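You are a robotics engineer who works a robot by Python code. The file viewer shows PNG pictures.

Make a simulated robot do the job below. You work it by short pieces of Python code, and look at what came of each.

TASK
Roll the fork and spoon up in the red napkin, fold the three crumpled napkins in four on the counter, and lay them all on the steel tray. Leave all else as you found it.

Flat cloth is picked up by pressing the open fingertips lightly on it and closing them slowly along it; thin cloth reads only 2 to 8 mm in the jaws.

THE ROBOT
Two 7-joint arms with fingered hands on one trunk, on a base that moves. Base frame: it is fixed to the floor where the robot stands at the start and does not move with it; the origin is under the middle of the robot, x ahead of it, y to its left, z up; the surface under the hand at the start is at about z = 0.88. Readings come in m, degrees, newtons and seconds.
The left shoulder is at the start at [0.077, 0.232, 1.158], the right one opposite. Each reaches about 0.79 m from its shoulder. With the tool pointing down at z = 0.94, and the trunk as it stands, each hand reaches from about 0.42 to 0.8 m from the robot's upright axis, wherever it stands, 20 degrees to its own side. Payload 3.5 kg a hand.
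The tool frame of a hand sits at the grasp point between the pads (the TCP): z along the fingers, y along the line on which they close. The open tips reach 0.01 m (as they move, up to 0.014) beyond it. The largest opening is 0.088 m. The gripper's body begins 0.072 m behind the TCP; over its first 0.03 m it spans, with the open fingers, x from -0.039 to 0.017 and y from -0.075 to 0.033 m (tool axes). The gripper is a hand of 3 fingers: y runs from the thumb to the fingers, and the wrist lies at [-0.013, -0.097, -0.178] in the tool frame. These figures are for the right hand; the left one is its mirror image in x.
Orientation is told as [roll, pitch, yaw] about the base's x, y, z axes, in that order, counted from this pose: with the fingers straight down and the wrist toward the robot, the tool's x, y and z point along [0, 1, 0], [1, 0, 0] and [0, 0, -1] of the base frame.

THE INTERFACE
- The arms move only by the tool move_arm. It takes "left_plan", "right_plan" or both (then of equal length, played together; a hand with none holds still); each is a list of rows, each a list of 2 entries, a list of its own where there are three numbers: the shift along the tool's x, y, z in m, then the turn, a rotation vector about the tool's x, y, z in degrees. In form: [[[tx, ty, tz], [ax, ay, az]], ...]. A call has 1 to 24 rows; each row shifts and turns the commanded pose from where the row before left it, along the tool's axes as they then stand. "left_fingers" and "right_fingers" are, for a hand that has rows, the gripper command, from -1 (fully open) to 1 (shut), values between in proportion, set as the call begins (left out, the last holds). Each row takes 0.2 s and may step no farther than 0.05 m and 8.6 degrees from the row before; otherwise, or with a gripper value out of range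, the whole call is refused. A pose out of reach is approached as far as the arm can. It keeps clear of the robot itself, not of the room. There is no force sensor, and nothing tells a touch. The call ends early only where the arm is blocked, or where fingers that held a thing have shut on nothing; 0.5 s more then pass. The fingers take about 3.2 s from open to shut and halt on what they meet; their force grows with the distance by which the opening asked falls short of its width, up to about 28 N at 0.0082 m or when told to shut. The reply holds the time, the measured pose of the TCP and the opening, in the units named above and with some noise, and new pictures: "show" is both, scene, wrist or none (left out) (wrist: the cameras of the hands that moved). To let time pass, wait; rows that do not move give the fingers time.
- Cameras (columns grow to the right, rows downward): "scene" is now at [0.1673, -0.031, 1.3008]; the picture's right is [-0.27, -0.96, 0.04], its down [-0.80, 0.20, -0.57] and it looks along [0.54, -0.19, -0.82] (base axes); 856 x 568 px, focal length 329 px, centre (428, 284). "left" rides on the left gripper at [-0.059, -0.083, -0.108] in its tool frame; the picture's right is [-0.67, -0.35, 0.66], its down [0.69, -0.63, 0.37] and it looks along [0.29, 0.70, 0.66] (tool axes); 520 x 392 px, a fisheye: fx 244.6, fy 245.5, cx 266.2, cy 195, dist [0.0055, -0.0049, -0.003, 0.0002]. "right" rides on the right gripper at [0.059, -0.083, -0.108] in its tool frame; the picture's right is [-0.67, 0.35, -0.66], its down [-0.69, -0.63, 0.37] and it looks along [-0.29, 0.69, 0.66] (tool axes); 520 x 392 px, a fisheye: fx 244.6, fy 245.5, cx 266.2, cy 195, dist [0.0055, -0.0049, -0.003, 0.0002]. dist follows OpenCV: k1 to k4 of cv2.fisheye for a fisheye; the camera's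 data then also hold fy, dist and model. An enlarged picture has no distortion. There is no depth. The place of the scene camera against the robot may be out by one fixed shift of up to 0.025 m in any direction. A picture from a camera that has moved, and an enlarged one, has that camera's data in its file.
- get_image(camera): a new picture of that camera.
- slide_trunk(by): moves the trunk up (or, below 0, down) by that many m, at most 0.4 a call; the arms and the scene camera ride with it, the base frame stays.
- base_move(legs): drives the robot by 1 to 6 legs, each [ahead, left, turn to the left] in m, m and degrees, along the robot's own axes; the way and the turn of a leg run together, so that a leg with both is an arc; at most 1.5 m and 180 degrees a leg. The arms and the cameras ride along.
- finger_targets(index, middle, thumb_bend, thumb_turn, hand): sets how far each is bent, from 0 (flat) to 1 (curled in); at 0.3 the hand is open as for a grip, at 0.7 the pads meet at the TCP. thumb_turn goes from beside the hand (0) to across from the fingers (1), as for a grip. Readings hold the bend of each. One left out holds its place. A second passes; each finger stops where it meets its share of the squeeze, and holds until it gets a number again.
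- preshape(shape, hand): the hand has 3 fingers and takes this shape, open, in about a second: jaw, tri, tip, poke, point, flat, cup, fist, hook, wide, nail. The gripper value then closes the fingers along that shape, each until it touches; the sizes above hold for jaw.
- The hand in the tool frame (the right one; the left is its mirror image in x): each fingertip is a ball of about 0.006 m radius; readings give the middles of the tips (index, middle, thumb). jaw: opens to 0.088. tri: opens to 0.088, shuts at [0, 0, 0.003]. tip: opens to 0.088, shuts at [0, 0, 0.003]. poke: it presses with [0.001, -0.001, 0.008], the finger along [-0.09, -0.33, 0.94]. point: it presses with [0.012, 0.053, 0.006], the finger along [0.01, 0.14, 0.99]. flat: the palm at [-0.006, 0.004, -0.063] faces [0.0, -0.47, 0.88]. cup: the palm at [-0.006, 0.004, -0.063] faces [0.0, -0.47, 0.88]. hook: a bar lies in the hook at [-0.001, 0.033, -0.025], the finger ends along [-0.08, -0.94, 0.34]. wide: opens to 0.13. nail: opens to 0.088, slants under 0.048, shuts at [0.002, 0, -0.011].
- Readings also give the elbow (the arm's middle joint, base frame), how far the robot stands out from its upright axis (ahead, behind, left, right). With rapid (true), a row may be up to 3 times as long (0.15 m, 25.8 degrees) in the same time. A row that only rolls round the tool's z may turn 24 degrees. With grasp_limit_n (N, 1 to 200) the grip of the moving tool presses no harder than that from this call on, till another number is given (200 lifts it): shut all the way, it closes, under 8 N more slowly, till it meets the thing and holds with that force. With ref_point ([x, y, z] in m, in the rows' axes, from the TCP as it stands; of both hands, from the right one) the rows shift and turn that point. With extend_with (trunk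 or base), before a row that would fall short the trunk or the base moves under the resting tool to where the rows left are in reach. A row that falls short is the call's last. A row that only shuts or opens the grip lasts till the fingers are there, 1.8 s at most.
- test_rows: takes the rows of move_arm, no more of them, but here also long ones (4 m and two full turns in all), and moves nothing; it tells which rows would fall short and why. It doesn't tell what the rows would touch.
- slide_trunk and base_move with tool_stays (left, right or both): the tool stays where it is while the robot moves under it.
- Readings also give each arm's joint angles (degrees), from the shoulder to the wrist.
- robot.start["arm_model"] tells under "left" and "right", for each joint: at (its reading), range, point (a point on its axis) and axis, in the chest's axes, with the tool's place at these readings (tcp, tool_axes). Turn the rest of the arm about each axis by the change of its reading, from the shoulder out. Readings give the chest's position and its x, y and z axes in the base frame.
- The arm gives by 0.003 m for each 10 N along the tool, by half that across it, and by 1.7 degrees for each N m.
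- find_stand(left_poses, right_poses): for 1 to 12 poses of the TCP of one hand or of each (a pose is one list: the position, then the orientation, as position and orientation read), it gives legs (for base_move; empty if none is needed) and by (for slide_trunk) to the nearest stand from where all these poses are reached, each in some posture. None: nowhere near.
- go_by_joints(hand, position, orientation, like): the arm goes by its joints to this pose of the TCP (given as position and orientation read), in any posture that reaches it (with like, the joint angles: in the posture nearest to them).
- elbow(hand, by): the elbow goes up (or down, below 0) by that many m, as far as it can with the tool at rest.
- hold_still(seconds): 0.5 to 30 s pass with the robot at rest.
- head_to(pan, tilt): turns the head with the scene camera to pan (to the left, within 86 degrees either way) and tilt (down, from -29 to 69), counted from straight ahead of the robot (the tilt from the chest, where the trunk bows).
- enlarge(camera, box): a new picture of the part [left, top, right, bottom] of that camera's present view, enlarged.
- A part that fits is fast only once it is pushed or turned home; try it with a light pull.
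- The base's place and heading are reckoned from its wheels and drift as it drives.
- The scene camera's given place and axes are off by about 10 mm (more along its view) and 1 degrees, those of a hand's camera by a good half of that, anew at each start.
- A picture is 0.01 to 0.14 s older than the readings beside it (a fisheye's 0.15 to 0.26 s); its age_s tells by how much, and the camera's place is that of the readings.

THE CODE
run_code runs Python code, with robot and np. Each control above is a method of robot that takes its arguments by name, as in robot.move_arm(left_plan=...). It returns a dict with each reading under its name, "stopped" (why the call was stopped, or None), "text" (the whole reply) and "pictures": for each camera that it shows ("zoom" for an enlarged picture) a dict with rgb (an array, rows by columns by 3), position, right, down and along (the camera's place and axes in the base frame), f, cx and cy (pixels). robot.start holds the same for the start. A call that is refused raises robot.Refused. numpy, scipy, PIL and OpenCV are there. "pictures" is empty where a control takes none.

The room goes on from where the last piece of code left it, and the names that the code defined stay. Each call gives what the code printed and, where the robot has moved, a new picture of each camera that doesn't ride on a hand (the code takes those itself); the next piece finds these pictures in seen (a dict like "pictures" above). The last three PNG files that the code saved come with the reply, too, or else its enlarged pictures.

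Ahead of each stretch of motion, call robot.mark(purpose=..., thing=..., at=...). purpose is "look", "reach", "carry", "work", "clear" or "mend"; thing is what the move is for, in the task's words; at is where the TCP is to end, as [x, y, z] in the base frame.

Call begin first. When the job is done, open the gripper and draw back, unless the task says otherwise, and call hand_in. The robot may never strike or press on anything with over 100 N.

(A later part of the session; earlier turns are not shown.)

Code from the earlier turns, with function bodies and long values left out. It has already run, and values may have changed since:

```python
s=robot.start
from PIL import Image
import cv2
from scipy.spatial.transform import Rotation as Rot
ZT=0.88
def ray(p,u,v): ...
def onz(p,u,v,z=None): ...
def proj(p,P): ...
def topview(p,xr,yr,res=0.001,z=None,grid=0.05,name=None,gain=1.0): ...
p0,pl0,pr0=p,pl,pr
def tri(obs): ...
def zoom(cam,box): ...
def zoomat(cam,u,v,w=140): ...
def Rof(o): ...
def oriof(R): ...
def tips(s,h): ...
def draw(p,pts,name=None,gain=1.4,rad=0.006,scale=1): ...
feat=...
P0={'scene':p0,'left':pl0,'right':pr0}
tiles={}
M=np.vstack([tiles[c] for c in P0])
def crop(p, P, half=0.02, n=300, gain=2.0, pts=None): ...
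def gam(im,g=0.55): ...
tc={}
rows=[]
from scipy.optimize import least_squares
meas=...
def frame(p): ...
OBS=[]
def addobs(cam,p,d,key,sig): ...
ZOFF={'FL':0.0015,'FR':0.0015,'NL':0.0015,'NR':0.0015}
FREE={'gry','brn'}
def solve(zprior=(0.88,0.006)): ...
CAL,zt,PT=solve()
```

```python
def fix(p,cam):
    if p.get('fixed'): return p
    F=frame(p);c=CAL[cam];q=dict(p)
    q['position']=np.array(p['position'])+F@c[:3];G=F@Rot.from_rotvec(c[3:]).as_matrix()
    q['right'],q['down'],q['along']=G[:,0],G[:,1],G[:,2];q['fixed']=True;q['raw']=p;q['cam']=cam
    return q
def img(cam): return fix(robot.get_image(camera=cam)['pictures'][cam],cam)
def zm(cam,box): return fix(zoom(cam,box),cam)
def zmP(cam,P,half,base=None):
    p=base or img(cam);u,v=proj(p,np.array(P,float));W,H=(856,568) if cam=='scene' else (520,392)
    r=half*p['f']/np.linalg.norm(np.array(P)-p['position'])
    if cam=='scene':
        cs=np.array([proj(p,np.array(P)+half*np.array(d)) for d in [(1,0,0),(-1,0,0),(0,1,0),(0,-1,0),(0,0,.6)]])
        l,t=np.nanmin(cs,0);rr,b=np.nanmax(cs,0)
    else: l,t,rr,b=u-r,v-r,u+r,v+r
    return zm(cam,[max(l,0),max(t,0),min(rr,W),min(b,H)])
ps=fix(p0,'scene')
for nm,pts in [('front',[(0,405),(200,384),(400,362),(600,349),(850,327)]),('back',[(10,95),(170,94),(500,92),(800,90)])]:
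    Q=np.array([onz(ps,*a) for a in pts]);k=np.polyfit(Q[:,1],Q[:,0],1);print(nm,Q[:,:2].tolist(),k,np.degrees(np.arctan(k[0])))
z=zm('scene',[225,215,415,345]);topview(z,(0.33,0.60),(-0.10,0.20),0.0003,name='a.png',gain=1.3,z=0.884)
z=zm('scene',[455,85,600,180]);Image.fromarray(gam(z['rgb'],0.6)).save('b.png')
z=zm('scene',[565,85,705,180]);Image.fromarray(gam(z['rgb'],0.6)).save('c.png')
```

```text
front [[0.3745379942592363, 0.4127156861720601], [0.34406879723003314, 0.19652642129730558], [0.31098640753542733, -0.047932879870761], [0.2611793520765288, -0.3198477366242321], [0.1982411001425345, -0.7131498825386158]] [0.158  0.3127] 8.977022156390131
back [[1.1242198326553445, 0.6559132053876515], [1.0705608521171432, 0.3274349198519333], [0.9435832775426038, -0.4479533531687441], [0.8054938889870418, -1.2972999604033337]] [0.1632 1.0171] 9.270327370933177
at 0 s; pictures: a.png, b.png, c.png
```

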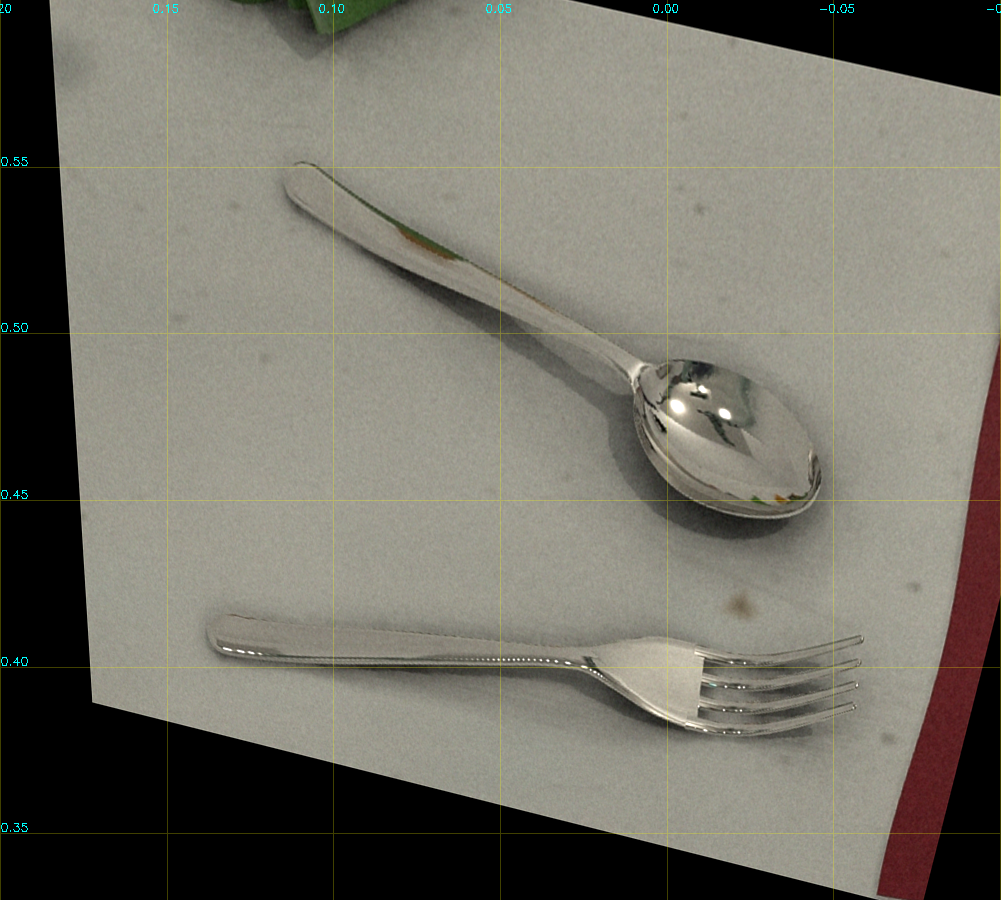

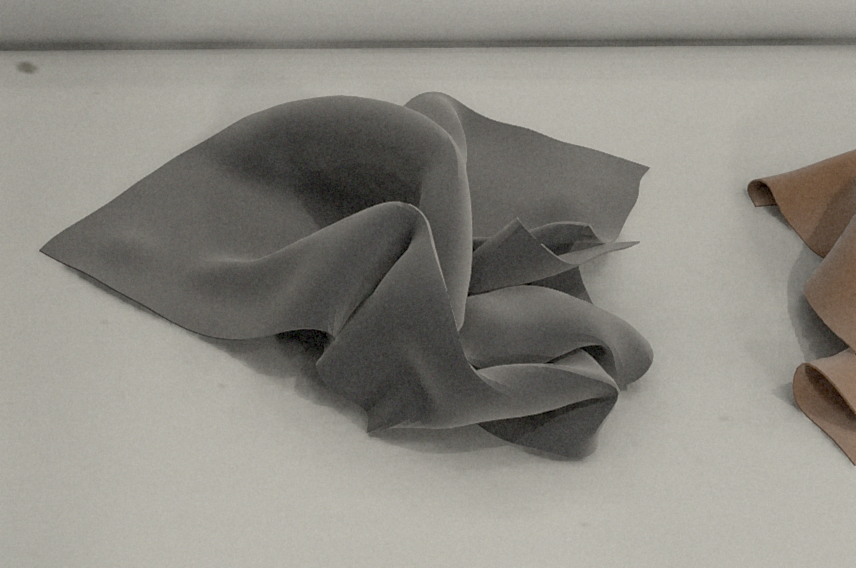

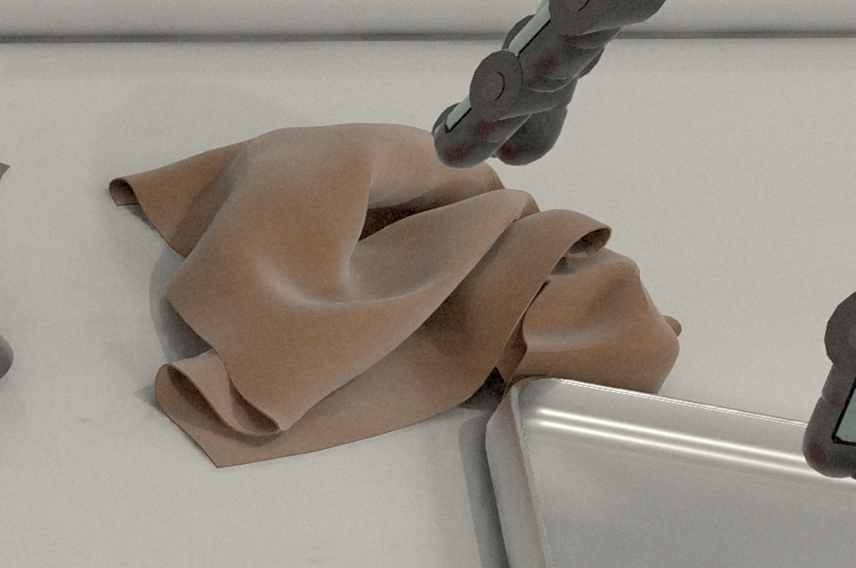

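```python
AM=robot.start['arm_model']
def rodr(a,t):
    K=np.array([[0,-a[2],a[1]],[a[2],0,-a[0]],[-a[1],a[0],0]]);return np.eye(3)+np.sin(t)*K+(1-np.cos(t))*K@K
MD={h:dict(at=np.radians(AM[h]['at']),rng=np.radians(AM[h]['range']),pt=np.array(AM[h]['point']),ax=np.array(AM[h]['axis'])/np.linalg.norm(AM[h]['axis'],axis=1)[:,None],tcp=np.array(AM[h]['tcp']),R=Rot.from_matrix(np.array(AM[h]['tool_axes']).T).as_matrix()) for h in('left','right')}
def fk(h,q):
    m=MD[h];R=np.eye(3);t=np.zeros(3);P=[];A=[]
    for i in range(7):
        P.append(R@m['pt'][i]+t);A.append(R@m['ax'][i])
        Ri=rodr(m['ax'][i],q[i]-m['at'][i]);t=t+R@(m['pt'][i]-Ri@m['pt'][i]);R=R@Ri
    return R@m['tcp']+t,R@m['R'],np.array(P),np.array(A)
def ik(h,p,R,q0,it=60,mid=0.0):
    q=q0.copy();m=MD[h];lo,hi=m['rng'][:,0]+0.03,m['rng'][:,1]-0.03
    for k in range(it):
        x,Rc,P,A=fk(h,q);e=np.r_[p-x,0.3*Rot.from_matrix(R@Rc.T).as_rotvec()]
        if np.linalg.norm(e)<3e-4 and (mid==0 or k>it//2): break
        J=np.vstack([np.cross(A,x-P).T,0.3*A.T]);W=np.ones(7)
        for _ in range(2):
            Jw=J*W;Ji=Jw.T@np.linalg.inv(Jw@Jw.T+1e-4*np.eye(6));dq=Ji@e*W
            if mid and k<=it//2:
                c=(q-(lo+hi)/2)/((hi-lo)/2);dq+=W*((np.eye(7)-Ji@Jw)@(-mid*c**5))
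            b=((q<=lo)&(dq<0))|((q>=hi)&(dq>0))
            if not b.any(): break
            W[b]=0
        dq*=min(1,0.3/(np.abs(dq).max()+1e-9));q=np.clip(q+dq,lo,hi)
    x,Rc,P,A=fk(h,q)
    return q,np.linalg.norm(np.r_[p-x,0.3*Rot.from_matrix(R@Rc.T).as_rotvec()]),P
CP=np.array(s['chest position']);CA=np.array(s['chest axes']).T
def ikb(h,p,o,q0,dz=0,**k):
    q,e,P=ik(h,CA.T@(np.array(p)-CP-[0,0,dz]),CA.T@Rof(o),q0,**k);return q,e,P@CA.T+CP+[0,0,dz]
for h,sg in(('left',1),('right',-1)):
    for x in(0.42,0.48,0.55,0.65,0.75):
        q=MD[h]['at'].copy()
        for a in np.linspace(0,1,6)[1:]:
            q,e,P=ikb(h,np.array(s[h+'_position'])*(1-a)+a*np.array([x,sg*0.09,0.89]),[0,0,0],q,mid=0.3,it=20)
        out=[]
        for seq in([-15,-35],[20,40,60,75]):
            qq=q.copy()
            for pit in seq:
                qq,ee,PP=ikb(h,[x,sg*0.09,0.89],[0,pit,0],qq,mid=0.3,it=30);out.append((pit,round(ee,3)))
        print(h,x,np.degrees(q).round(),round(e,3),P[3].round(2),out)
print(Rof([0,40,0])[:,2])
```

```text
left 0.42 [  83.   52.  -83.  132.   74. -106.  137.] 0.0 [0.34 0.38 1.12] [(-15, np.float64(0.0)), (-35, np.float64(0.0)), (20, np.float64(0.0)), (40, np.float64(0.0)), (60, np.float64(0.0)), (75, np.float64(0.0))]
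left 0.48 [ 82.  51. -79. 120.  72. -97. 123.] 0.0 [0.34 0.38 1.12] [(-15, np.float64(0.0)), (-35, np.float64(0.0)), (20, np.float64(0.0)), (40, np.float64(0.0)), (60, np.float64(0.0)), (75, np.float64(0.0))]
left 0.55 [ 81.  47. -76. 104.  71. -88. 108.] 0.0 [0.35 0.37 1.11] [(-15, np.float64(0.0)), (-35, np.float64(0.0)), (20, np.float64(0.0)), (40, np.float64(0.0)), (60, np.float64(0.015)), (75, np.float64(0.087))]
left 0.65 [ 82.  37. -71.  75.  71. -77.  85.] 0.0 [0.36 0.32 1.1 ] [(-15, np.float64(0.0)), (-35, np.float64(0.0)), (20, np.float64(0.0)), (40, np.float64(0.04)), (60, np.float64(0.122)), (75, np.float64(0.206))]
left 0.75 [ 90.  13. -64.  18.  76. -58.  45.] 0.008 [0.37 0.18 1.1 ] [(-15, np.float64(0.0)), (-35, np.float64(0.0)), (20, np.float64(0.069)), (40, np.float64(0.133)), (60, np.float64(0.214)), (75, np.float64(0.299))]
right 0.42 [ -64.  145.   65.  135. -150.   63.  -90.] 0.084 [ 0.25 -0.42  1.26] [(-15, np.float64(0.096)), (-35, np.float64(0.158)), (20, np.float64(0.09)), (40, np.float64(0.114)), (60, np.float64(0.151)), (75, np.float64(0.182))]
right 0.48 [ -64.  145.   65.  126. -144.   55.  -94.] 0.099 [ 0.25 -0.42  1.26] [(-15, np.float64(0.103)), (-35, np.float64(0.154)), (20, np.float64(0.113)), (40, np.float64(0.142)), (60, np.float64(0.182)), (75, np.float64(0.215))]
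right 0.55 [ -64.  145.   64.  118. -138.   48. -100.] 0.127 [ 0.25 -0.42  1.26] [(-15, np.float64(0.124)), (-35, np.float64(0.159)), (20, np.float64(0.146)), (40, np.float64(0.18)), (60, np.float64(0.223)), (75, np.float64(0.259))]
right 0.65 [ -64.  145.   64.  108. -130.   39. -106.] 0.18 [ 0.25 -0.43  1.26] [(-15, np.float64(0.172)), (-35, np.float64(0.187)), (20, np.float64(0.205)), (40, np.float64(0.244)), (60, np.float64(0.29)), (75, np.float64(0.324))]
right 0.75 [ -64.  145.   64.   98. -116.   32. -120.] 0.246 [ 0.25 -0.42  1.26] [(-15, np.float64(0.235)), (-35, np.float64(0.24)), (20, np.float64(0.274)), (40, np.float64(0.313)), (60, np.float64(0.358)), (75, np.float64(0.397))]
[-0.6428  0.     -0.766 ]
at 0 s; pictures: none, as the robot has not moved
```

```python
rng=np.random.default_rng(0)
def sols(h,p,o,n=60,dz=0):
    out=[]
    for i in range(n):
        q0=rng.uniform(MD[h]['rng'][:,0],MD[h]['rng'][:,1]);q,e,P=ikb(h,p,o,q0,mid=0.3,it=60,dz=dz)
        if e<0.002 and all(np.abs(q-a[0]).max()>0.5 for a in out): out.append((q,P[3]))
    return out
for h,sg in(('left',1),('right',-1)):
    for q,el in sols(h,[0.5,sg*0.09,0.89],[0,0,0]): print(h,np.degrees(q).round(),el.round(2))
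print()
for q,el in sols('right',s['right_position'],[0,0,0]): print(np.degrees(q).round(),el.round(2))
r=robot.test_rows(right_plan=[[[0.2,0.08,0.2],[0,0,0]]]);print(r['text'])
r=robot.test_rows(right_plan=[[[0.29,0.08,0.2],[0,0,0]]],left_plan=[[[0.07,0.0,0.2],[0,0,0]]]);print(r['text'],r.keys())
```

```text
left [ 105.   49. -106.  116. -152.   74.  -95.] [0.35 0.35 1.21]
left [  52.   33.  -42.  115.  162.  122. -161.] [0.29 0.35 0.97]
left [  43.   19.  -28.  114.   58. -130.   91.] [0.26 0.3  0.91]
left [ 87.  51. -85. 116.  71. -90. 120.] [0.35 0.37 1.14]
left [ 33. -12.  -7. 114. 117. 126. 144.] [0.2  0.16 0.88]
right [  36.    1.  -15.  114.   41. -131.   71.] [ 0.22 -0.22  0.88]
right [ 33. -12.  -7. 114. 117. 126. 144.] [ 0.2  -0.16  0.88]
right [ 113.   46. -116.  115. -148.   66.  -86.] [ 0.35 -0.32  1.25]
right [ 87.  51. -85. 116.  71. -90. 120.] [ 0.35 -0.37  1.14]
right [  52.   33.  -42.  115.  162.  122. -161.] [ 0.29 -0.35  0.97]
right [  55.   37.  -46.  115.   68. -118.  106.] [ 0.3  -0.36  0.99]

[  26.   78.   24.  123. -145.  125.  170.] [ 0.14 -0.53  1.1 ]
[ 123.   -3.   97.  127.  -32. -125.  -52.] [ 0.34 -0.11  1.25]
[103. 118. -78. 127. 115. -75.  57.] [ 0.06 -0.52  1.25]
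[ -15.  101.   47.  121. -115.   87. -169.] [ 0.08 -0.53  1.21]
[127.  -3. 101. 127.  62. 118.  44.] [ 0.33 -0.11  1.27]
[  56.  124.  -36.  125.  -95.   62. -163.] [ 0.05 -0.5   1.29]
[-12. 100.  44. 121. 116. -88.  62.] [ 0.08 -0.53  1.2 ]
[ 61. 123. -41. 125. 118. -65.  52.] [ 0.05 -0.5   1.28]
[111.  -4.  85. 127.  51. 147.  29.] [ 0.36 -0.13  1.19]
[  94.  119.  -69.  127. -106.   74. -165.] [ 0.06 -0.52  1.25]
every row is in reach
right fingertips at the last pose, as now bent (base frame): [[0.539, -0.176, 0.905], [0.54, -0.19, 0.904], [0.44, -0.181, 0.906]]
every row is in reach
left fingertips at the last pose, as now bent (base frame): [[0.515, 0.09, 0.908], [0.516, 0.104, 0.907], [0.416, 0.095, 0.909]]
right fingertips at the last pose, as now bent (base frame): [[0.539, -0.086, 0.905], [0.54, -0.1, 0.904], [0.44, -0.091, 0.906]] dict_keys(['stopped', 'text', 'every row is in reach', 'left fingertips at the last pose, as now bent (base frame)', 'right fingertips at the last pose, as now bent (base frame)', 'pictures'])
at 0 s; pictures: scene
```

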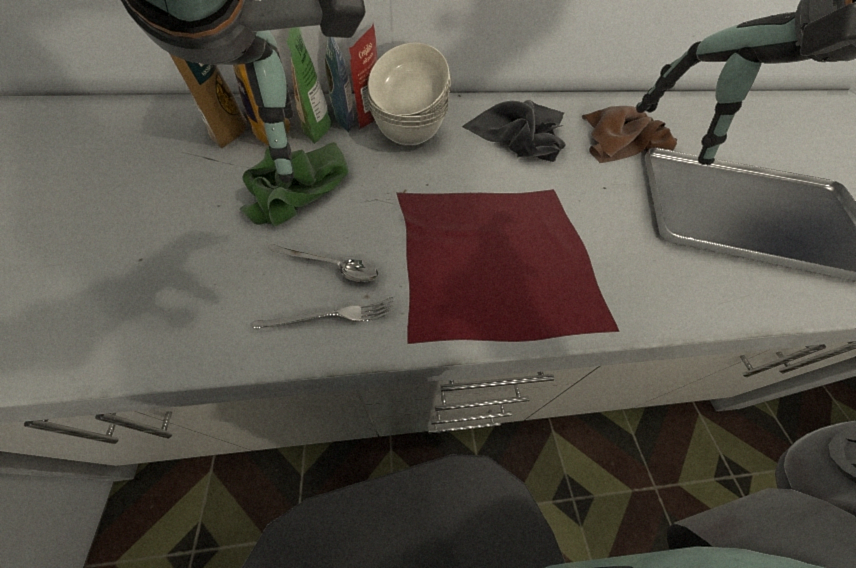

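```python
from scipy.spatial.transform import Slerp
S=dict(robot.start)   # latest readings
def pose(h,s_=None):
    s_=s_ or S; return np.array(s_[h+'_position'],float),Rof(s_[h+'_orientation'])
CMD={h:pose(h) for h in('left','right')}
def rows_from(p,R,wps):
    rows=[]
    for q,Q in wps:
        rows.append([(R.T@(np.array(q)-p)).tolist(),np.degrees(Rot.from_matrix(R.T@Q).as_rotvec()).tolist()]);p,R=np.array(q,float),Q
    return rows
def test(L=None,Rr=None,show=True):
    kw={}
    if L: kw['left_plan']=rows_from(*CMD['left'],L)
    if Rr: kw['right_plan']=rows_from(*CMD['right'],Rr)
    try: r=robot.test_rows(**kw)
    except robot.Refused as e: print('refused',e);return False
    ok='every row is in reach' in r['text']
    if show: print('ok' if ok else '\n'.join(l for l in r['text'].split('\n') if 'fingertips at' not in l))
    return ok
for x in(0.42,0.46,0.5):
  for w in(0.075,0.09):
    print(x,w)
    test([([x,w,0.95],Rof([0,0,0])),([x,w,0.9],Rof([0,-35,0])),([x+0.03,w,0.9],Rof([0,10,0])),([x+0.05,w,0.9],Rof([0,60,0]))],
         [([x,-w,0.95],Rof([0,0,0])),([x,-w,0.9],Rof([0,-35,0])),([x+0.03,-w,0.9],Rof([0,10,0])),([x+0.05,-w,0.9],Rof([0,60,0]))])
```

```text
0.42 0.075
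right hand would fall short: row 2, 3 (row 2: joint 5 at its end (1 is at the shoulder); short by 0.027 m and 19.0 degrees; another posture of the arm reaches the last pose; with extend_with the robot looks for a place from which the rows are in reach)
0.42 0.09
right hand would fall short: row 2, 3 (row 2: joint 5 at its end (1 is at the shoulder); short by 0.032 m and 22.0 degrees; another posture of the arm reaches the last pose; with extend_with the robot looks for a place from which the rows are in reach)
0.46 0.075
right hand would fall short: row 2, 3, 4 (row 2: joint 5 at its end (1 is at the shoulder); short by 0.027 m and 19.0 degrees; another posture of the arm reaches the last pose; with extend_with the robot looks for a place from which the rows are in reach)
0.46 0.09
right hand would fall short: row 2, 3, 4 (row 2: joint 5 at its end (1 is at the shoulder); short by 0.031 m and 22.0 degrees; another posture of the arm reaches the last pose; with extend_with the robot looks for a place from which the rows are in reach)
0.5 0.075
right hand would fall short: row 2, 3, 4 (row 2: joint 3, 5 at its end (1 is at the shoulder); short by 0.024 m and 17.0 degrees; the last pose is in reach with the trunk moved by -0.05 m; with extend_with the robot looks for a place from which the rows are in reach)
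0.5 0.09
right hand would fall short: row 2, 3, 4 (row 2: joint 5 at its end (1 is at the shoulder); short by 0.028 m and 20.0 degrees; the last pose is in reach with the trunk moved by -0.05 m; with extend_with the robot looks for a place from which the rows are in reach)
at 0 s; pictures: scene
```

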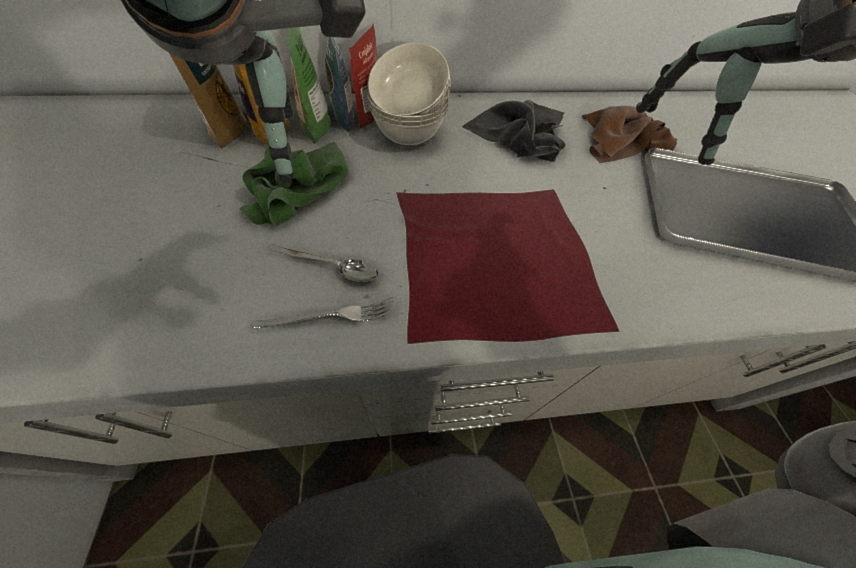

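```python
LOG=[]
def upd(r,resync=False):
    global S
    S={k:v for k,v in r.items() if k not in('pictures',)};LOG.append(S)
    if r.get('stopped'): print('STOPPED:',r['stopped']);resync=True
    if resync:
        for h in CMD: CMD[h]=pose(h)
    return r
def st(hs=('left','right'),full=False):
    for h in hs:
        p,R=pose(h);print(h,p,S[h+'_orientation'],'w',S[h+'_grip_width'],'err',((p-CMD[h][0])*1000).round(1),'bend',S[h+'_bend'],*(['q',S[h+'_joint angles'],'el',S[h+'_elbow']] if full else []))
    print('t',S['time_s'],'base',S['robot x, y, heading'],'chest',S['chest position'])
robot.mark(purpose='reach',thing='spoon',at=[0.497,0.025,0.89])
r=upd(robot.base_move(legs=[[-0.116,-0.148,-9.5]]),True)
r=upd(robot.head_to(pan=0,tilt=47),True)
st(full=True)
ps=fix(r['pictures']['scene'],'scene')
topview(ps,(0.15,0.95),(-0.8,0.5),0.001,name='top.png',gain=1.3);
```

```text
left [ 0.3372 -0.1923  1.1084] [0.1, 0.1, -9.3] w 0.0876 err [0. 0. 0.] bend [0.3, 0.3, 0.3, 0.97] q [111.6, 47.6, -69.1, 112.8, 112.8, -114.0, 126.6] el [0.266, 0.123, 1.262]
right [ 0.2158 -0.5839  1.1055] [0.2, 0.1, -9.4] w 0.0876 err [0. 0. 0.] bend [0.3, 0.3, 0.3, 0.97] q [38.5, 134.7, -26.2, 124.5, -80.4, 49.1, -164.4] el [-0.166, -0.605, 1.335]
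t 3.2 base [-0.1249, -0.1416, -9.3] chest [-0.11, -0.1441, 1.1393]
at 3 s; pictures: scene, top.png
```

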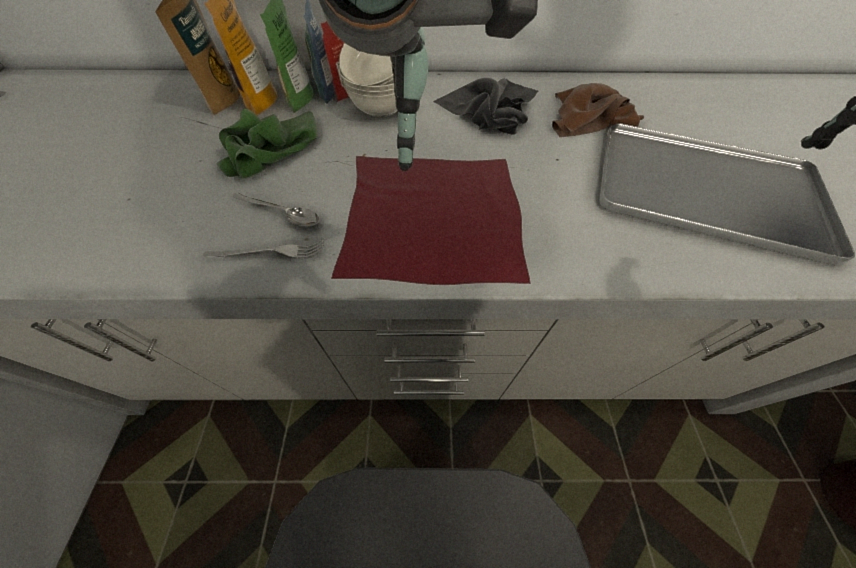

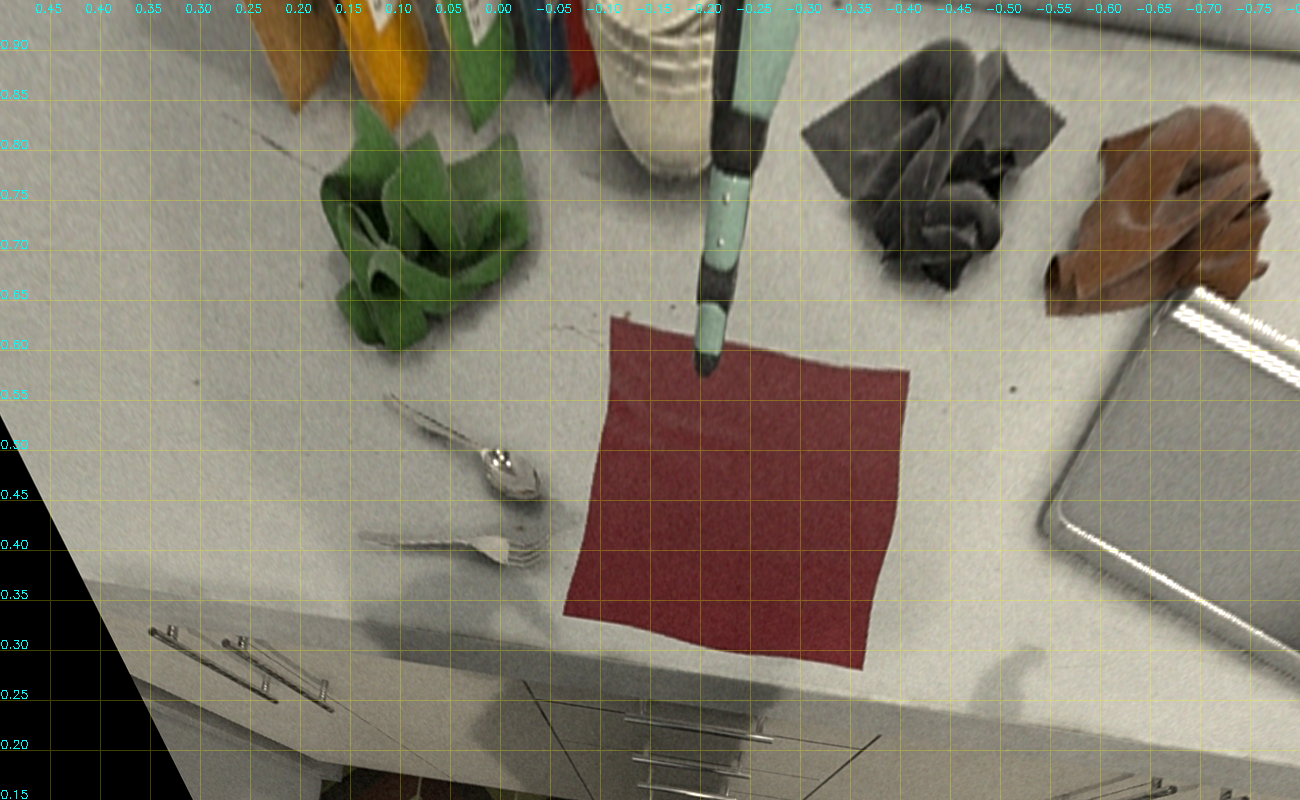

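```python
TH=-9.3
RC=Rot.from_euler('z',TH,degrees=True).as_matrix()   # counter -> base
def toB(p): return (RC@np.array(p,float)).round(4).tolist()
def pose(h,s_=None):
    s_=s_ or S; return RC.T@np.array(s_[h+'_position'],float),RC.T@Rof(s_[h+'_orientation'])
def tips(h,s_=None):
    s_=s_ or S;p,R=pose(h,s_);return p+np.array(s_[h+'_fingertips'])@R.T
def fix(p,cam):
    if p.get('fixed'): p=p['raw']
    F=frame(p);c=CAL[cam];q=dict(p)
    q['position']=RC.T@(np.array(p['position'])+F@c[:3]);G=RC.T@F@Rot.from_rotvec(c[3:]).as_matrix()
    q['right'],q['down'],q['along']=G[:,0],G[:,1],G[:,2];q['fixed']=True;q['raw']=p;q['cam']=cam
    return q
def baseC():
    x,y,hd=S['robot x, y, heading'];return (RC.T@[x,y,0])[:2],hd-TH
def st(hs=('left','right'),full=False):
    for h in hs:
        p,R=pose(h);print(h,p,oriof(R).round(1),'w',S[h+'_grip_width'],'err',((p-CMD[h][0])*1000).round(1),'bend',S[h+'_bend'],*(['q',S[h+'_joint angles'],'el',(RC.T@S[h+'_elbow']).round(2)] if full else []))
    print('t',S['time_s'],'base',baseC(),'chestz',S['chest position'][2])
def mark(purpose,thing,at): robot.mark(purpose=purpose,thing=thing,at=toB(at))
CMD={h:pose(h) for h in('left','right')};st()
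ps=img('scene')
for a in [(128,415),(55,568),(147,401),(707,401),(720,413),(856,380),(820,480),(350,468),(500,468),(270,560)]: print(a,onz(ps,*a,z=0))
z=zm('scene',[190,175,350,275]);topview(z,(0.33,0.58),(-0.03,0.25),0.0003,name='a.png',gain=1.3,z=0.886)
zs1=z
z=zm('scene',[205,100,345,190]);Image.fromarray(gam(z['rgb'],0.6)).save('b.png')
topview(ps,(0.25,1.05),(-1.0,0.6),0.0012,name='top.png',gain=1.3);
```

```text
left [ 0.3638 -0.1353  1.1084] [ 0.1  0.1 -0. ] w 0.0876 err [0. 0. 0.] bend [0.3, 0.3, 0.3, 0.97]
right [ 0.3073 -0.5414  1.1055] [ 0.2  0.1 -0.1] w 0.0876 err [0. 0. 0.] bend [0.3, 0.3, 0.3, 0.97]
t 3.2 base (array([-0.1004, -0.1599]), 0.0) chestz 1.1393
(128, 415) [0.3133 0.9601 0.    ]
(55, 568) [-0.1226  0.9579  0.    ]
(147, 401) [0.3643 0.9134 0.    ]
(707, 401) [ 0.3831 -1.2289  0.    ]
(720, 413) [ 0.3395 -1.2579  0.    ]
(856, 380) [ 0.4696 -1.86    0.    ]
(820, 480) [ 0.1247 -1.4949  0.    ]
(350, 468) [0.1472 0.1085 0.    ]
(500, 468) [ 0.1515 -0.4093  0.    ]
(270, 560) [-0.0992  0.3177  0.    ]
at 3 s; pictures: a.png, b.png, top.png
```

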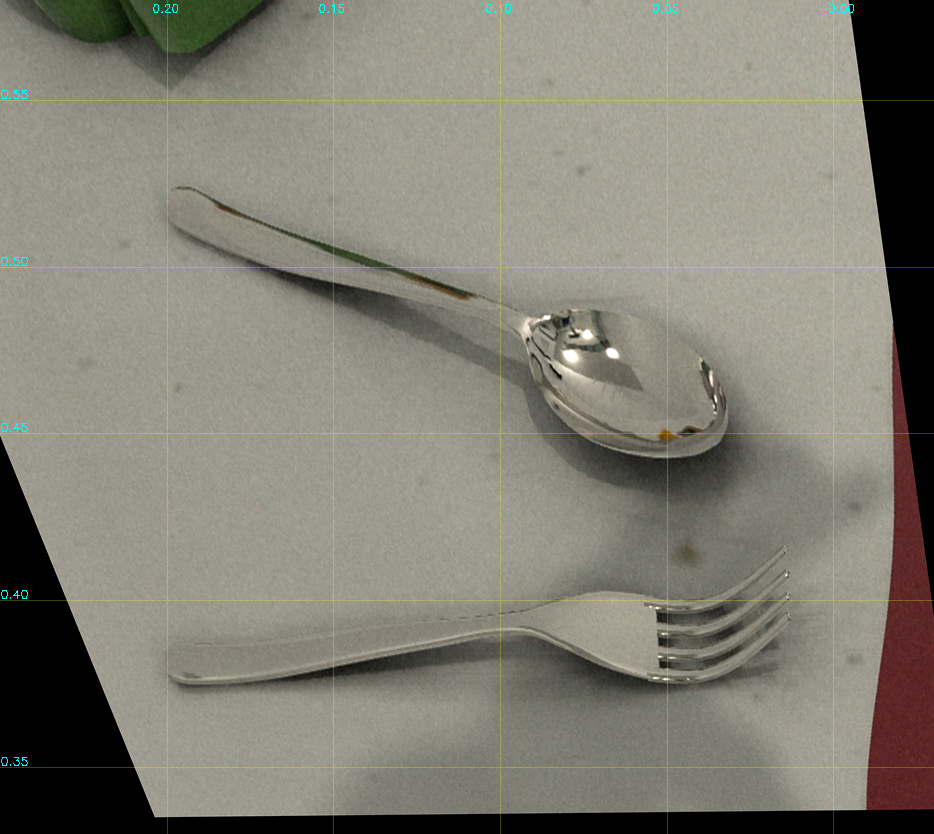

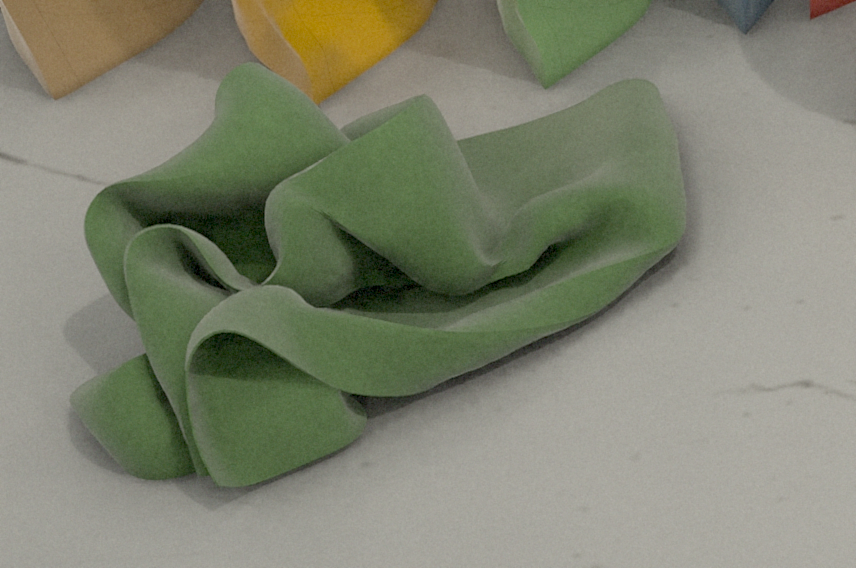

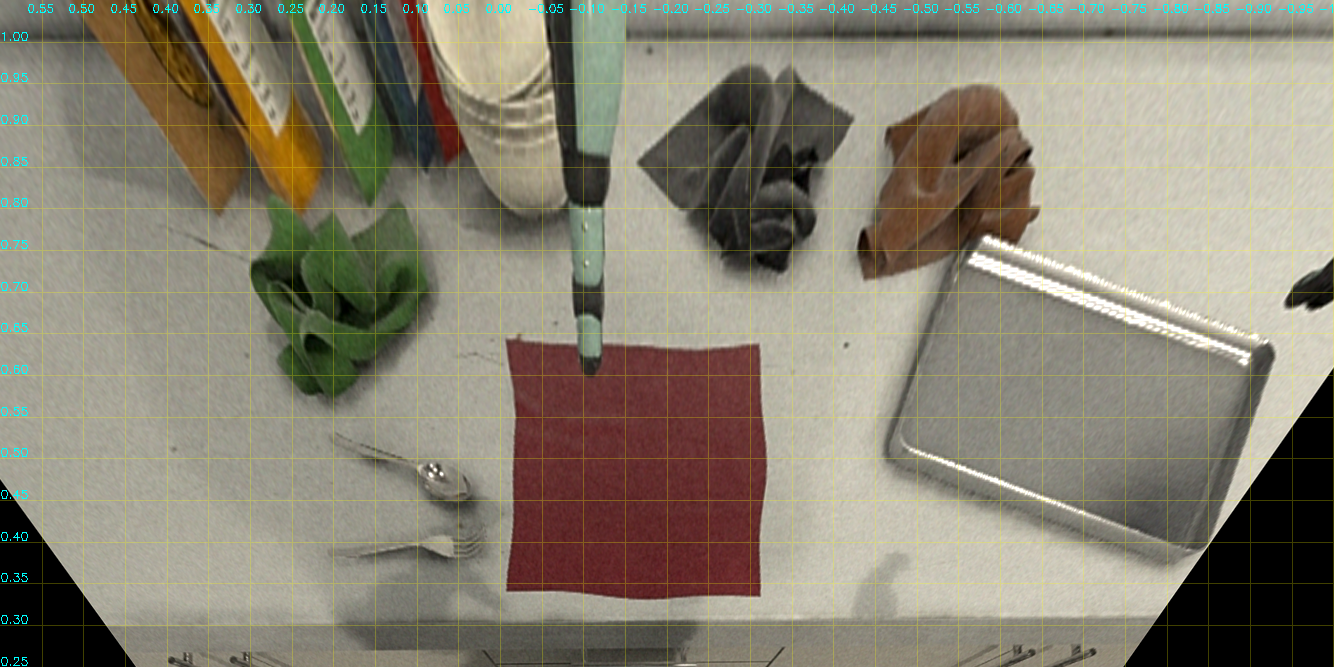

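```python
def G(w): return float(np.clip(1-2*w/0.088,-1,1))
def W(p,o=(0,0,0)): return (np.array(p,float),Rof(o) if np.ndim(o)==1 else o)
def densify(paths,step,ang,ns=None,smooth=True):
    # paths: {hand:[(p,R),...]} equal length, start pose prepended here
    hs=list(paths);P={h:[CMD[h]]+list(paths[h]) for h in hs};K=len(P[hs[0]])-1
    step=np.broadcast_to(step,K)
    if ns is None:
        ns=[max(1,int(np.ceil(max(max(np.linalg.norm(P[h][k+1][0]-P[h][k][0])/step[k],np.degrees(Rot.from_matrix(P[h][k][1].T@P[h][k+1][1]).magnitude())/ang) for h in hs)-1e-6))) for k in range(K)]
    T=np.r_[0,np.cumsum(ns)];t=np.arange(1,T[-1]+1);out={}
    from scipy.interpolate import PchipInterpolator
    for h in hs:
        X=np.array([a[0] for a in P[h]])
        Xi=PchipInterpolator(T,X)(t) if smooth and K>1 else np.array([np.interp(t,T,X[:,i]) for i in range(3)]).T
        Ri=Slerp(T,Rot.from_matrix([a[1] for a in P[h]]))(t).as_matrix()
        out[h]=list(zip(Xi,Ri))
    return out
def go(L=None,R=None,lf=None,rf=None,step=0.035,ang=8.0,ns=None,smooth=True,check=True,**kw):
    paths={h:p for h,p in(('left',L),('right',R)) if p}
    D=densify(paths,step,ang,ns,smooth);n=len(next(iter(D.values())))
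    if check and not kw.get('extend_with'):
        idx=np.unique(np.linspace(0,n-1,min(n,24)).round().astype(int))
        if not test(*[[D[h][i] for i in idx] if h in D else None for h in('left','right')],show=False):
            test(*[[D[h][i] for i in idx] if h in D else None for h in('left','right')]);raise RuntimeError('out of reach')
    nc=int(np.ceil(n/24));cuts=np.linspace(0,n,nc+1).round().astype(int)
    for a,b in zip(cuts[:-1],cuts[1:]):
        k=dict(kw)
        for h,f in(('left',lf),('right',rf)):
            if h in D:
                k[h+'_plan']=rows_from(*CMD[h],D[h][a:b])
                if f is not None and a==0: k[h+'_fingers']=f
        r=robot.move_arm(**k)
        for h in D: CMD[h]=D[h][b-1]
        upd(r)
        if r.get('stopped'): print(r['text'][:600]);break
    return r
def sv(p,name,g=0.65): Image.fromarray(gam(p['rgb'] if isinstance(p,dict) else p,g)).save(name)
mark('reach','spoon',[0.48,0.108,0.885])
upd(robot.preshape(shape='nail',hand='left'))
r=go(L=[W([0.45,0.05,1.02],[0,0,-14]),W([0.48,0.108,0.935],[0,0,-20])],lf=G(0.03))
print(r['text']);st()
pl=img('left');sv(draw(pl,tips('left'),gain=1,scale=2),'a.png')
zl=zmP('left',[0.48,0.11,0.89],0.11,pl);sv(zl,'b.png')
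topview(zl,(0.33,0.58),(-0.03,0.25),0.0003,name='c.png',gain=1.3,z=0.886);
```

```text
time_s: 7.5
left_position: [0.4906, 0.0302, 0.9364]
left_orientation: [0.1, -0.2, -29.3]
left_grip_width: 0.0308
left_shape: nail
left_bend: [0.66, 0.93, 0.48, 1.0]
left_fingertips: [[-0.0007, 0.0217, -0.0109], [0.0065, -0.0034, -0.0386], [-0.0007, -0.0212, -0.0119]]
left_joint angles: [62.1, 70.1, -49.2, 98.8, 87.5, -67.4, 42.9]
left_elbow: [0.202, 0.289, 1.109]
right_position: [0.2162, -0.5828, 1.1058]
right_orientation: [0.1, 0.1, -9.4]
right_grip_width: 0.0876
right_shape: jaw
right_bend: [0.3, 0.3, 0.3, 0.97]
right_fingertips: [[0.0048, 0.0494, 0.0019], [-0.0081, 0.0501, 0.0028], [-0.0001, -0.0503, 0.0009]]
right_joint angles: [38.4, 134.6, -26.1, 124.5, -80.5, 49.1, -164.3]
right_elbow: [-0.166, -0.606, 1.335]
left joints allow a turn about the tool's z of: [110.0, -90.0]
trunk travel left (down, up): [-0.217, 0.238]
robot x, y, heading: [-0.1249, -0.1416, -9.3]
stands out: [0.63, 0.26, 0.55, 0.54]
chest position: [-0.1099, -0.143, 1.1399]
chest axes: [[0.9752, -0.1614, -0.1517], [0.1633, 0.9866, 0.0002], [0.1496, -0.0249, 0.9884]]
head pan, tilt: [-0.1, 47.0]
left [0.4793 0.1091 0.9364] [  0.1  -0.2 -20. ] w 0.0308 err [-0.7  1.1  1.4] bend [0.66, 0.93, 0.48, 1.0]
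right [ 0.3075 -0.5402  1.1058] [ 0.1  0.1 -0.1] w 0.0876 err [0.2 1.2 0.3] bend [0.3, 0.3, 0.3, 0.97]
t 7.5 base (array([-0.1004, -0.1599]), 0.0) chestz 1.1399
at 8 s; pictures: scene, a.png, b.png, c.png
```

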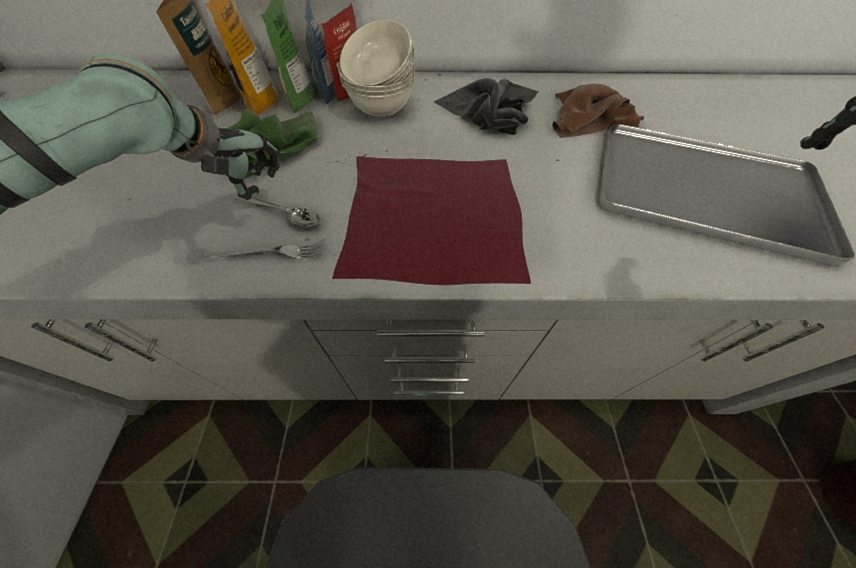

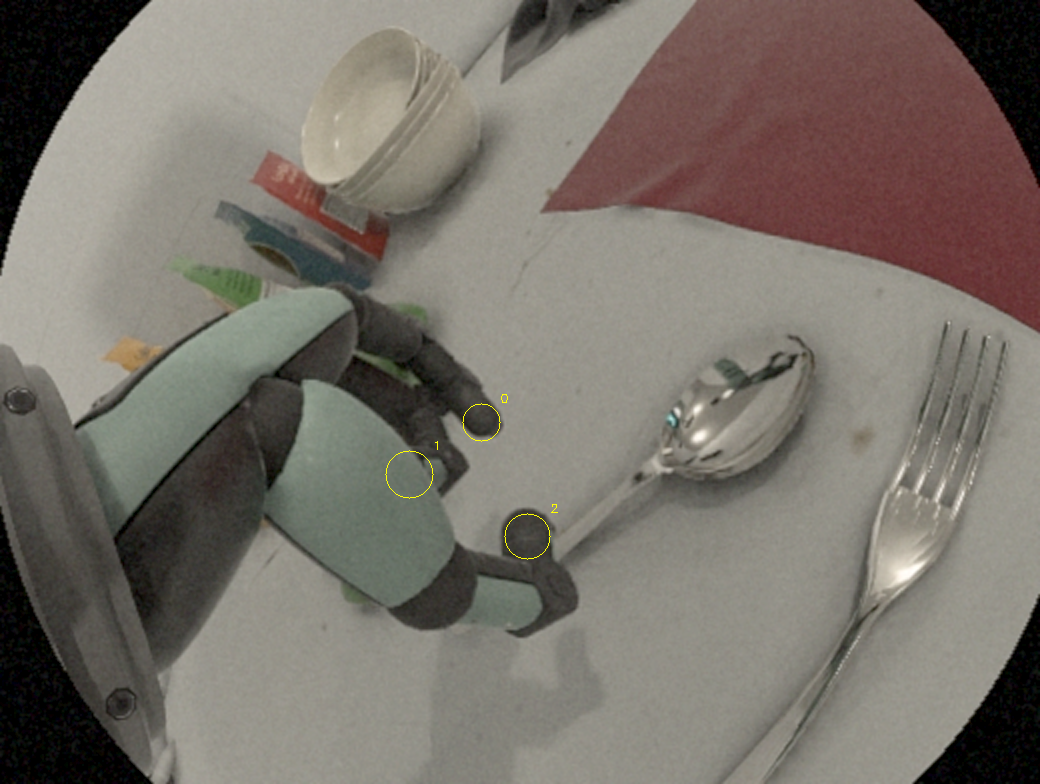

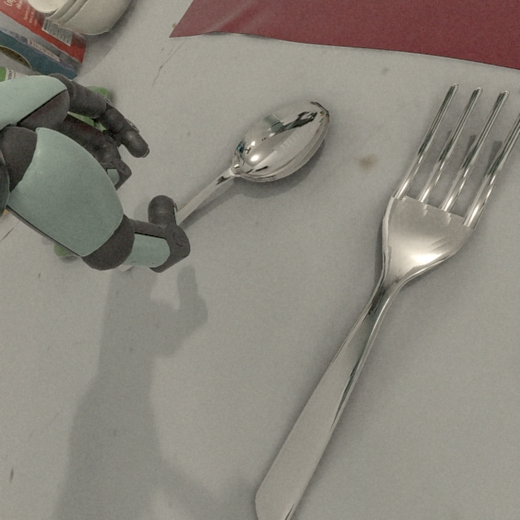

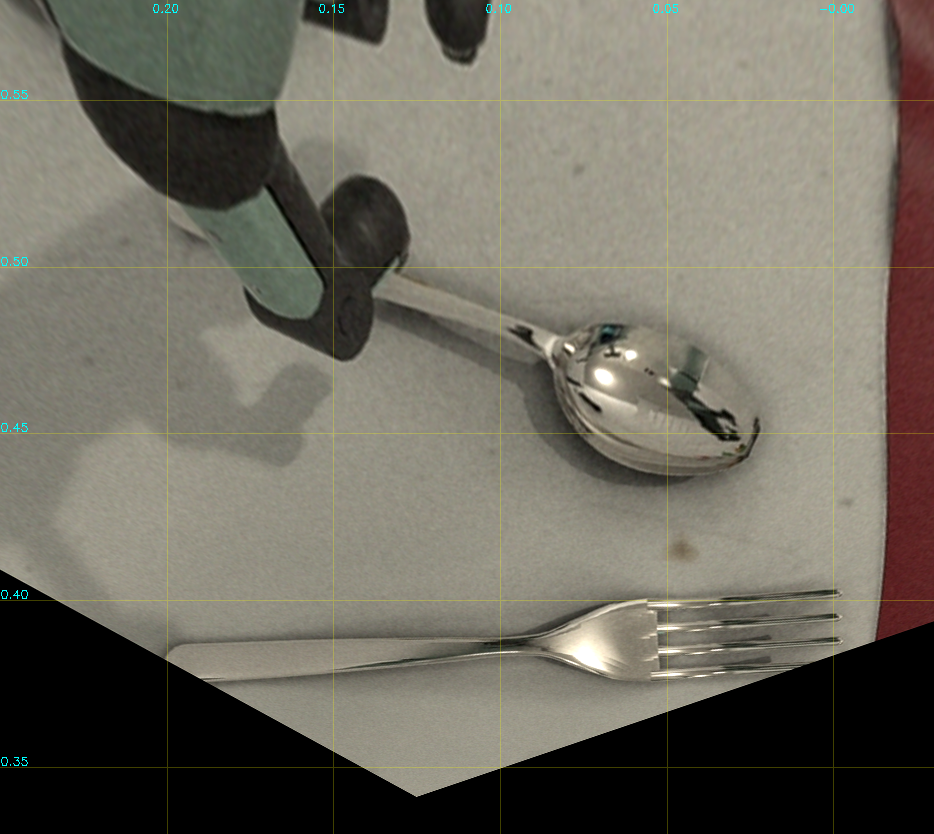

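```python
def triP(obs):  # list of (picture, 3D point on its ray)
    A=np.zeros((3,3));b=np.zeros(3);Ms=[]
    for p,X in obs:
        d=np.array(X)-p['position'];d/=np.linalg.norm(d);M=np.eye(3)-np.outer(d,d);A+=M;b+=M@p['position'];Ms.append(M)
    X=np.linalg.solve(A,b);return X,np.array([np.linalg.norm(M@(X-o[0]['position'])) for M,o in zip(Ms,obs)])
tv=lambda c,r:[0.58-r*0.0003,0.25-c*0.0003,0.886]
for n,a,b in [('spoon neck',(528,325),(556,348)),('fork neck',(520,620),(530,645)),('tine2',(787,575),(840,617)),('tine base',(658,640),(657,640)),('speck',(687,553),(682,549)),('speck2',(854,507),(846,502)),('speck3',(581,171),(578,170)),('fork end',(168,664),(166,665)),('spoon tip',(726,412),(757,440))]:
    print(n,*triP([(zs1,tv(*a)),(zl,tv(*b))]))
print(onz(zs1,*proj(zs1,tv(168,203)),z=0.882),onz(zs1,*proj(zs1,tv(168,664)),z=0.882))
for zz in(0.89,0.893,0.896): print(onz(zl,*proj(zl,tv(460,312)),z=zz),onz(zs1,*proj(zs1,tv(440,294)),z=zz))
```

```text
spoon neck [0.4669 0.0828 0.9007] [0.0003 0.0003]
fork neck [0.3868 0.0897 0.8943] [0.0009 0.0009]
tine2 [0.3935 0.007  0.9026] [0. 0.]
tine base [0.3881 0.0528 0.8858] [0.0001 0.0001]
speck [0.4158 0.0449 0.884 ] [0.0001 0.0001]
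speck2 [ 0.4302 -0.0052  0.8834] [0. 0.]
speck3 [0.5305 0.0766 0.8845] [0. 0.]
fork end [0.3805 0.1995 0.8865] [0.0002 0.0002]
spoon tip [0.4436 0.0269 0.8981] [0.0009 0.0009]
[0.5236 0.2031 0.882 ] [0.3839 0.2031 0.882 ]
[0.4837 0.1112 0.89  ] [0.4876 0.1153 0.89  ]
[0.4816 0.1106 0.893 ] [0.4844 0.1133 0.893 ]
[0.4796 0.1099 0.896 ] [0.4813 0.1113 0.896 ]
at 8 s; pictures: none, as the robot has not moved
```

```python
def blob(im,dark=True):
    g=cv2.GaussianBlur(im.astype(np.float32).mean(2),(0,0),4)-cv2.GaussianBlur(im.astype(np.float32).mean(2),(0,0),16)
    n=g.shape[0];m=n//4;sub=g[m:-m,m:-m];r,c=np.unravel_index(np.argmin(sub),sub.shape);r+=m;c+=m
    w=np.clip(-g[r-10:r+11,c-10:c+11]-(-g[r,c])*0.5,0,None);yy,xx=np.mgrid[r-10:r+11,c-10:c+11]
    return (w*xx).sum()/w.sum(),(w*yy).sum()/w.sum(),-g[r,c]
def look_specks(cams,specks,tag,add=True):
    rows=[];found=[]
    for cam in cams:
        b=img(cam);row=[]
        for k,X in specks.items():
            X=np.array([X[0],X[1],ZT]);u,v=proj(b,X);W_,H_=(856,568) if cam=='scene' else (520,392)
            if not(8<u<W_-8 and 8<v<H_-8) or (cam!='scene' and np.hypot(u-266,v-195)>255): row.append(np.zeros((140,140,3),np.uint8));continue
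            z=fix(zoomat(cam,u,v,140 if cam=='scene' else 86),cam)
            im=topview(z,(X[0]-0.021,X[0]+0.021-1e-6),(X[1]-0.021,X[1]+0.021-1e-6),0.0003,grid=0,gain=1.2)
            c,r,a=blob(im);Pw=np.array([X[0]+0.021-r*0.0003,X[1]+0.021-c*0.0003,ZT])
            found.append((cam,k,z,Pw,a));im=im.copy();cv2.circle(im,(int(c),int(r)),14,(255,255,0),1);cv2.putText(im,cam[0]+' '+k+' %.0f'%a,(2,12),0,0.4,(255,255,0),1);row.append(im[:140,:140])
        rows.append(np.hstack(row))
    Image.fromarray(np.vstack(rows)).save('a.png');return found
SP={'a':(0.420,0.046),'b':(0.434,-0.004),'c':(0.535,0.078),'sp1':(0.636,-0.416),'sp2':(0.662,-0.068),'sp3':(0.512,0.389),'sp4':(0.625,0.301),'d':(0.387,-0.004),'e':(0.647,-0.024)}
F=look_specks(['scene','left','right'],SP,'1')
for f in F: print(f[0],f[1],f[3],round(f[4],1))
```

```text
scene a [0.419  0.0469 0.88  ] 25.9
scene b [ 0.4334 -0.004   0.88  ] 11.7
scene c [0.5357 0.079  0.88  ] 10.5
scene sp1 [ 0.6353 -0.4157  0.88  ] 61.9
scene sp2 [ 0.6611 -0.0672  0.88  ] 38.5
scene sp3 [0.5104 0.3899 0.88  ] 32.1
scene sp4 [0.6148 0.2974 0.88  ] 25.6
scene d [ 0.377  -0.0131  0.88  ] 25.9
scene e [ 0.6473 -0.0239  0.88  ] 28.8
left a [0.4163 0.0444 0.88  ] 24.2
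left b [ 0.4309 -0.007   0.88  ] 10.6
left c [0.5345 0.0766 0.88  ] 8.9
left sp2 [ 0.6616 -0.0712  0.88  ] 32.7
left sp4 [0.6238 0.3036 0.88  ] 25.4
left d [ 0.3807 -0.0021  0.88  ] 30.4
left e [ 0.6408 -0.0135  0.88  ] 31.2
right sp1 [ 0.6355 -0.4167  0.88  ] 64.0
right sp2 [ 0.6624 -0.0657  0.88  ] 34.5
at 8 s; pictures: a.png
```

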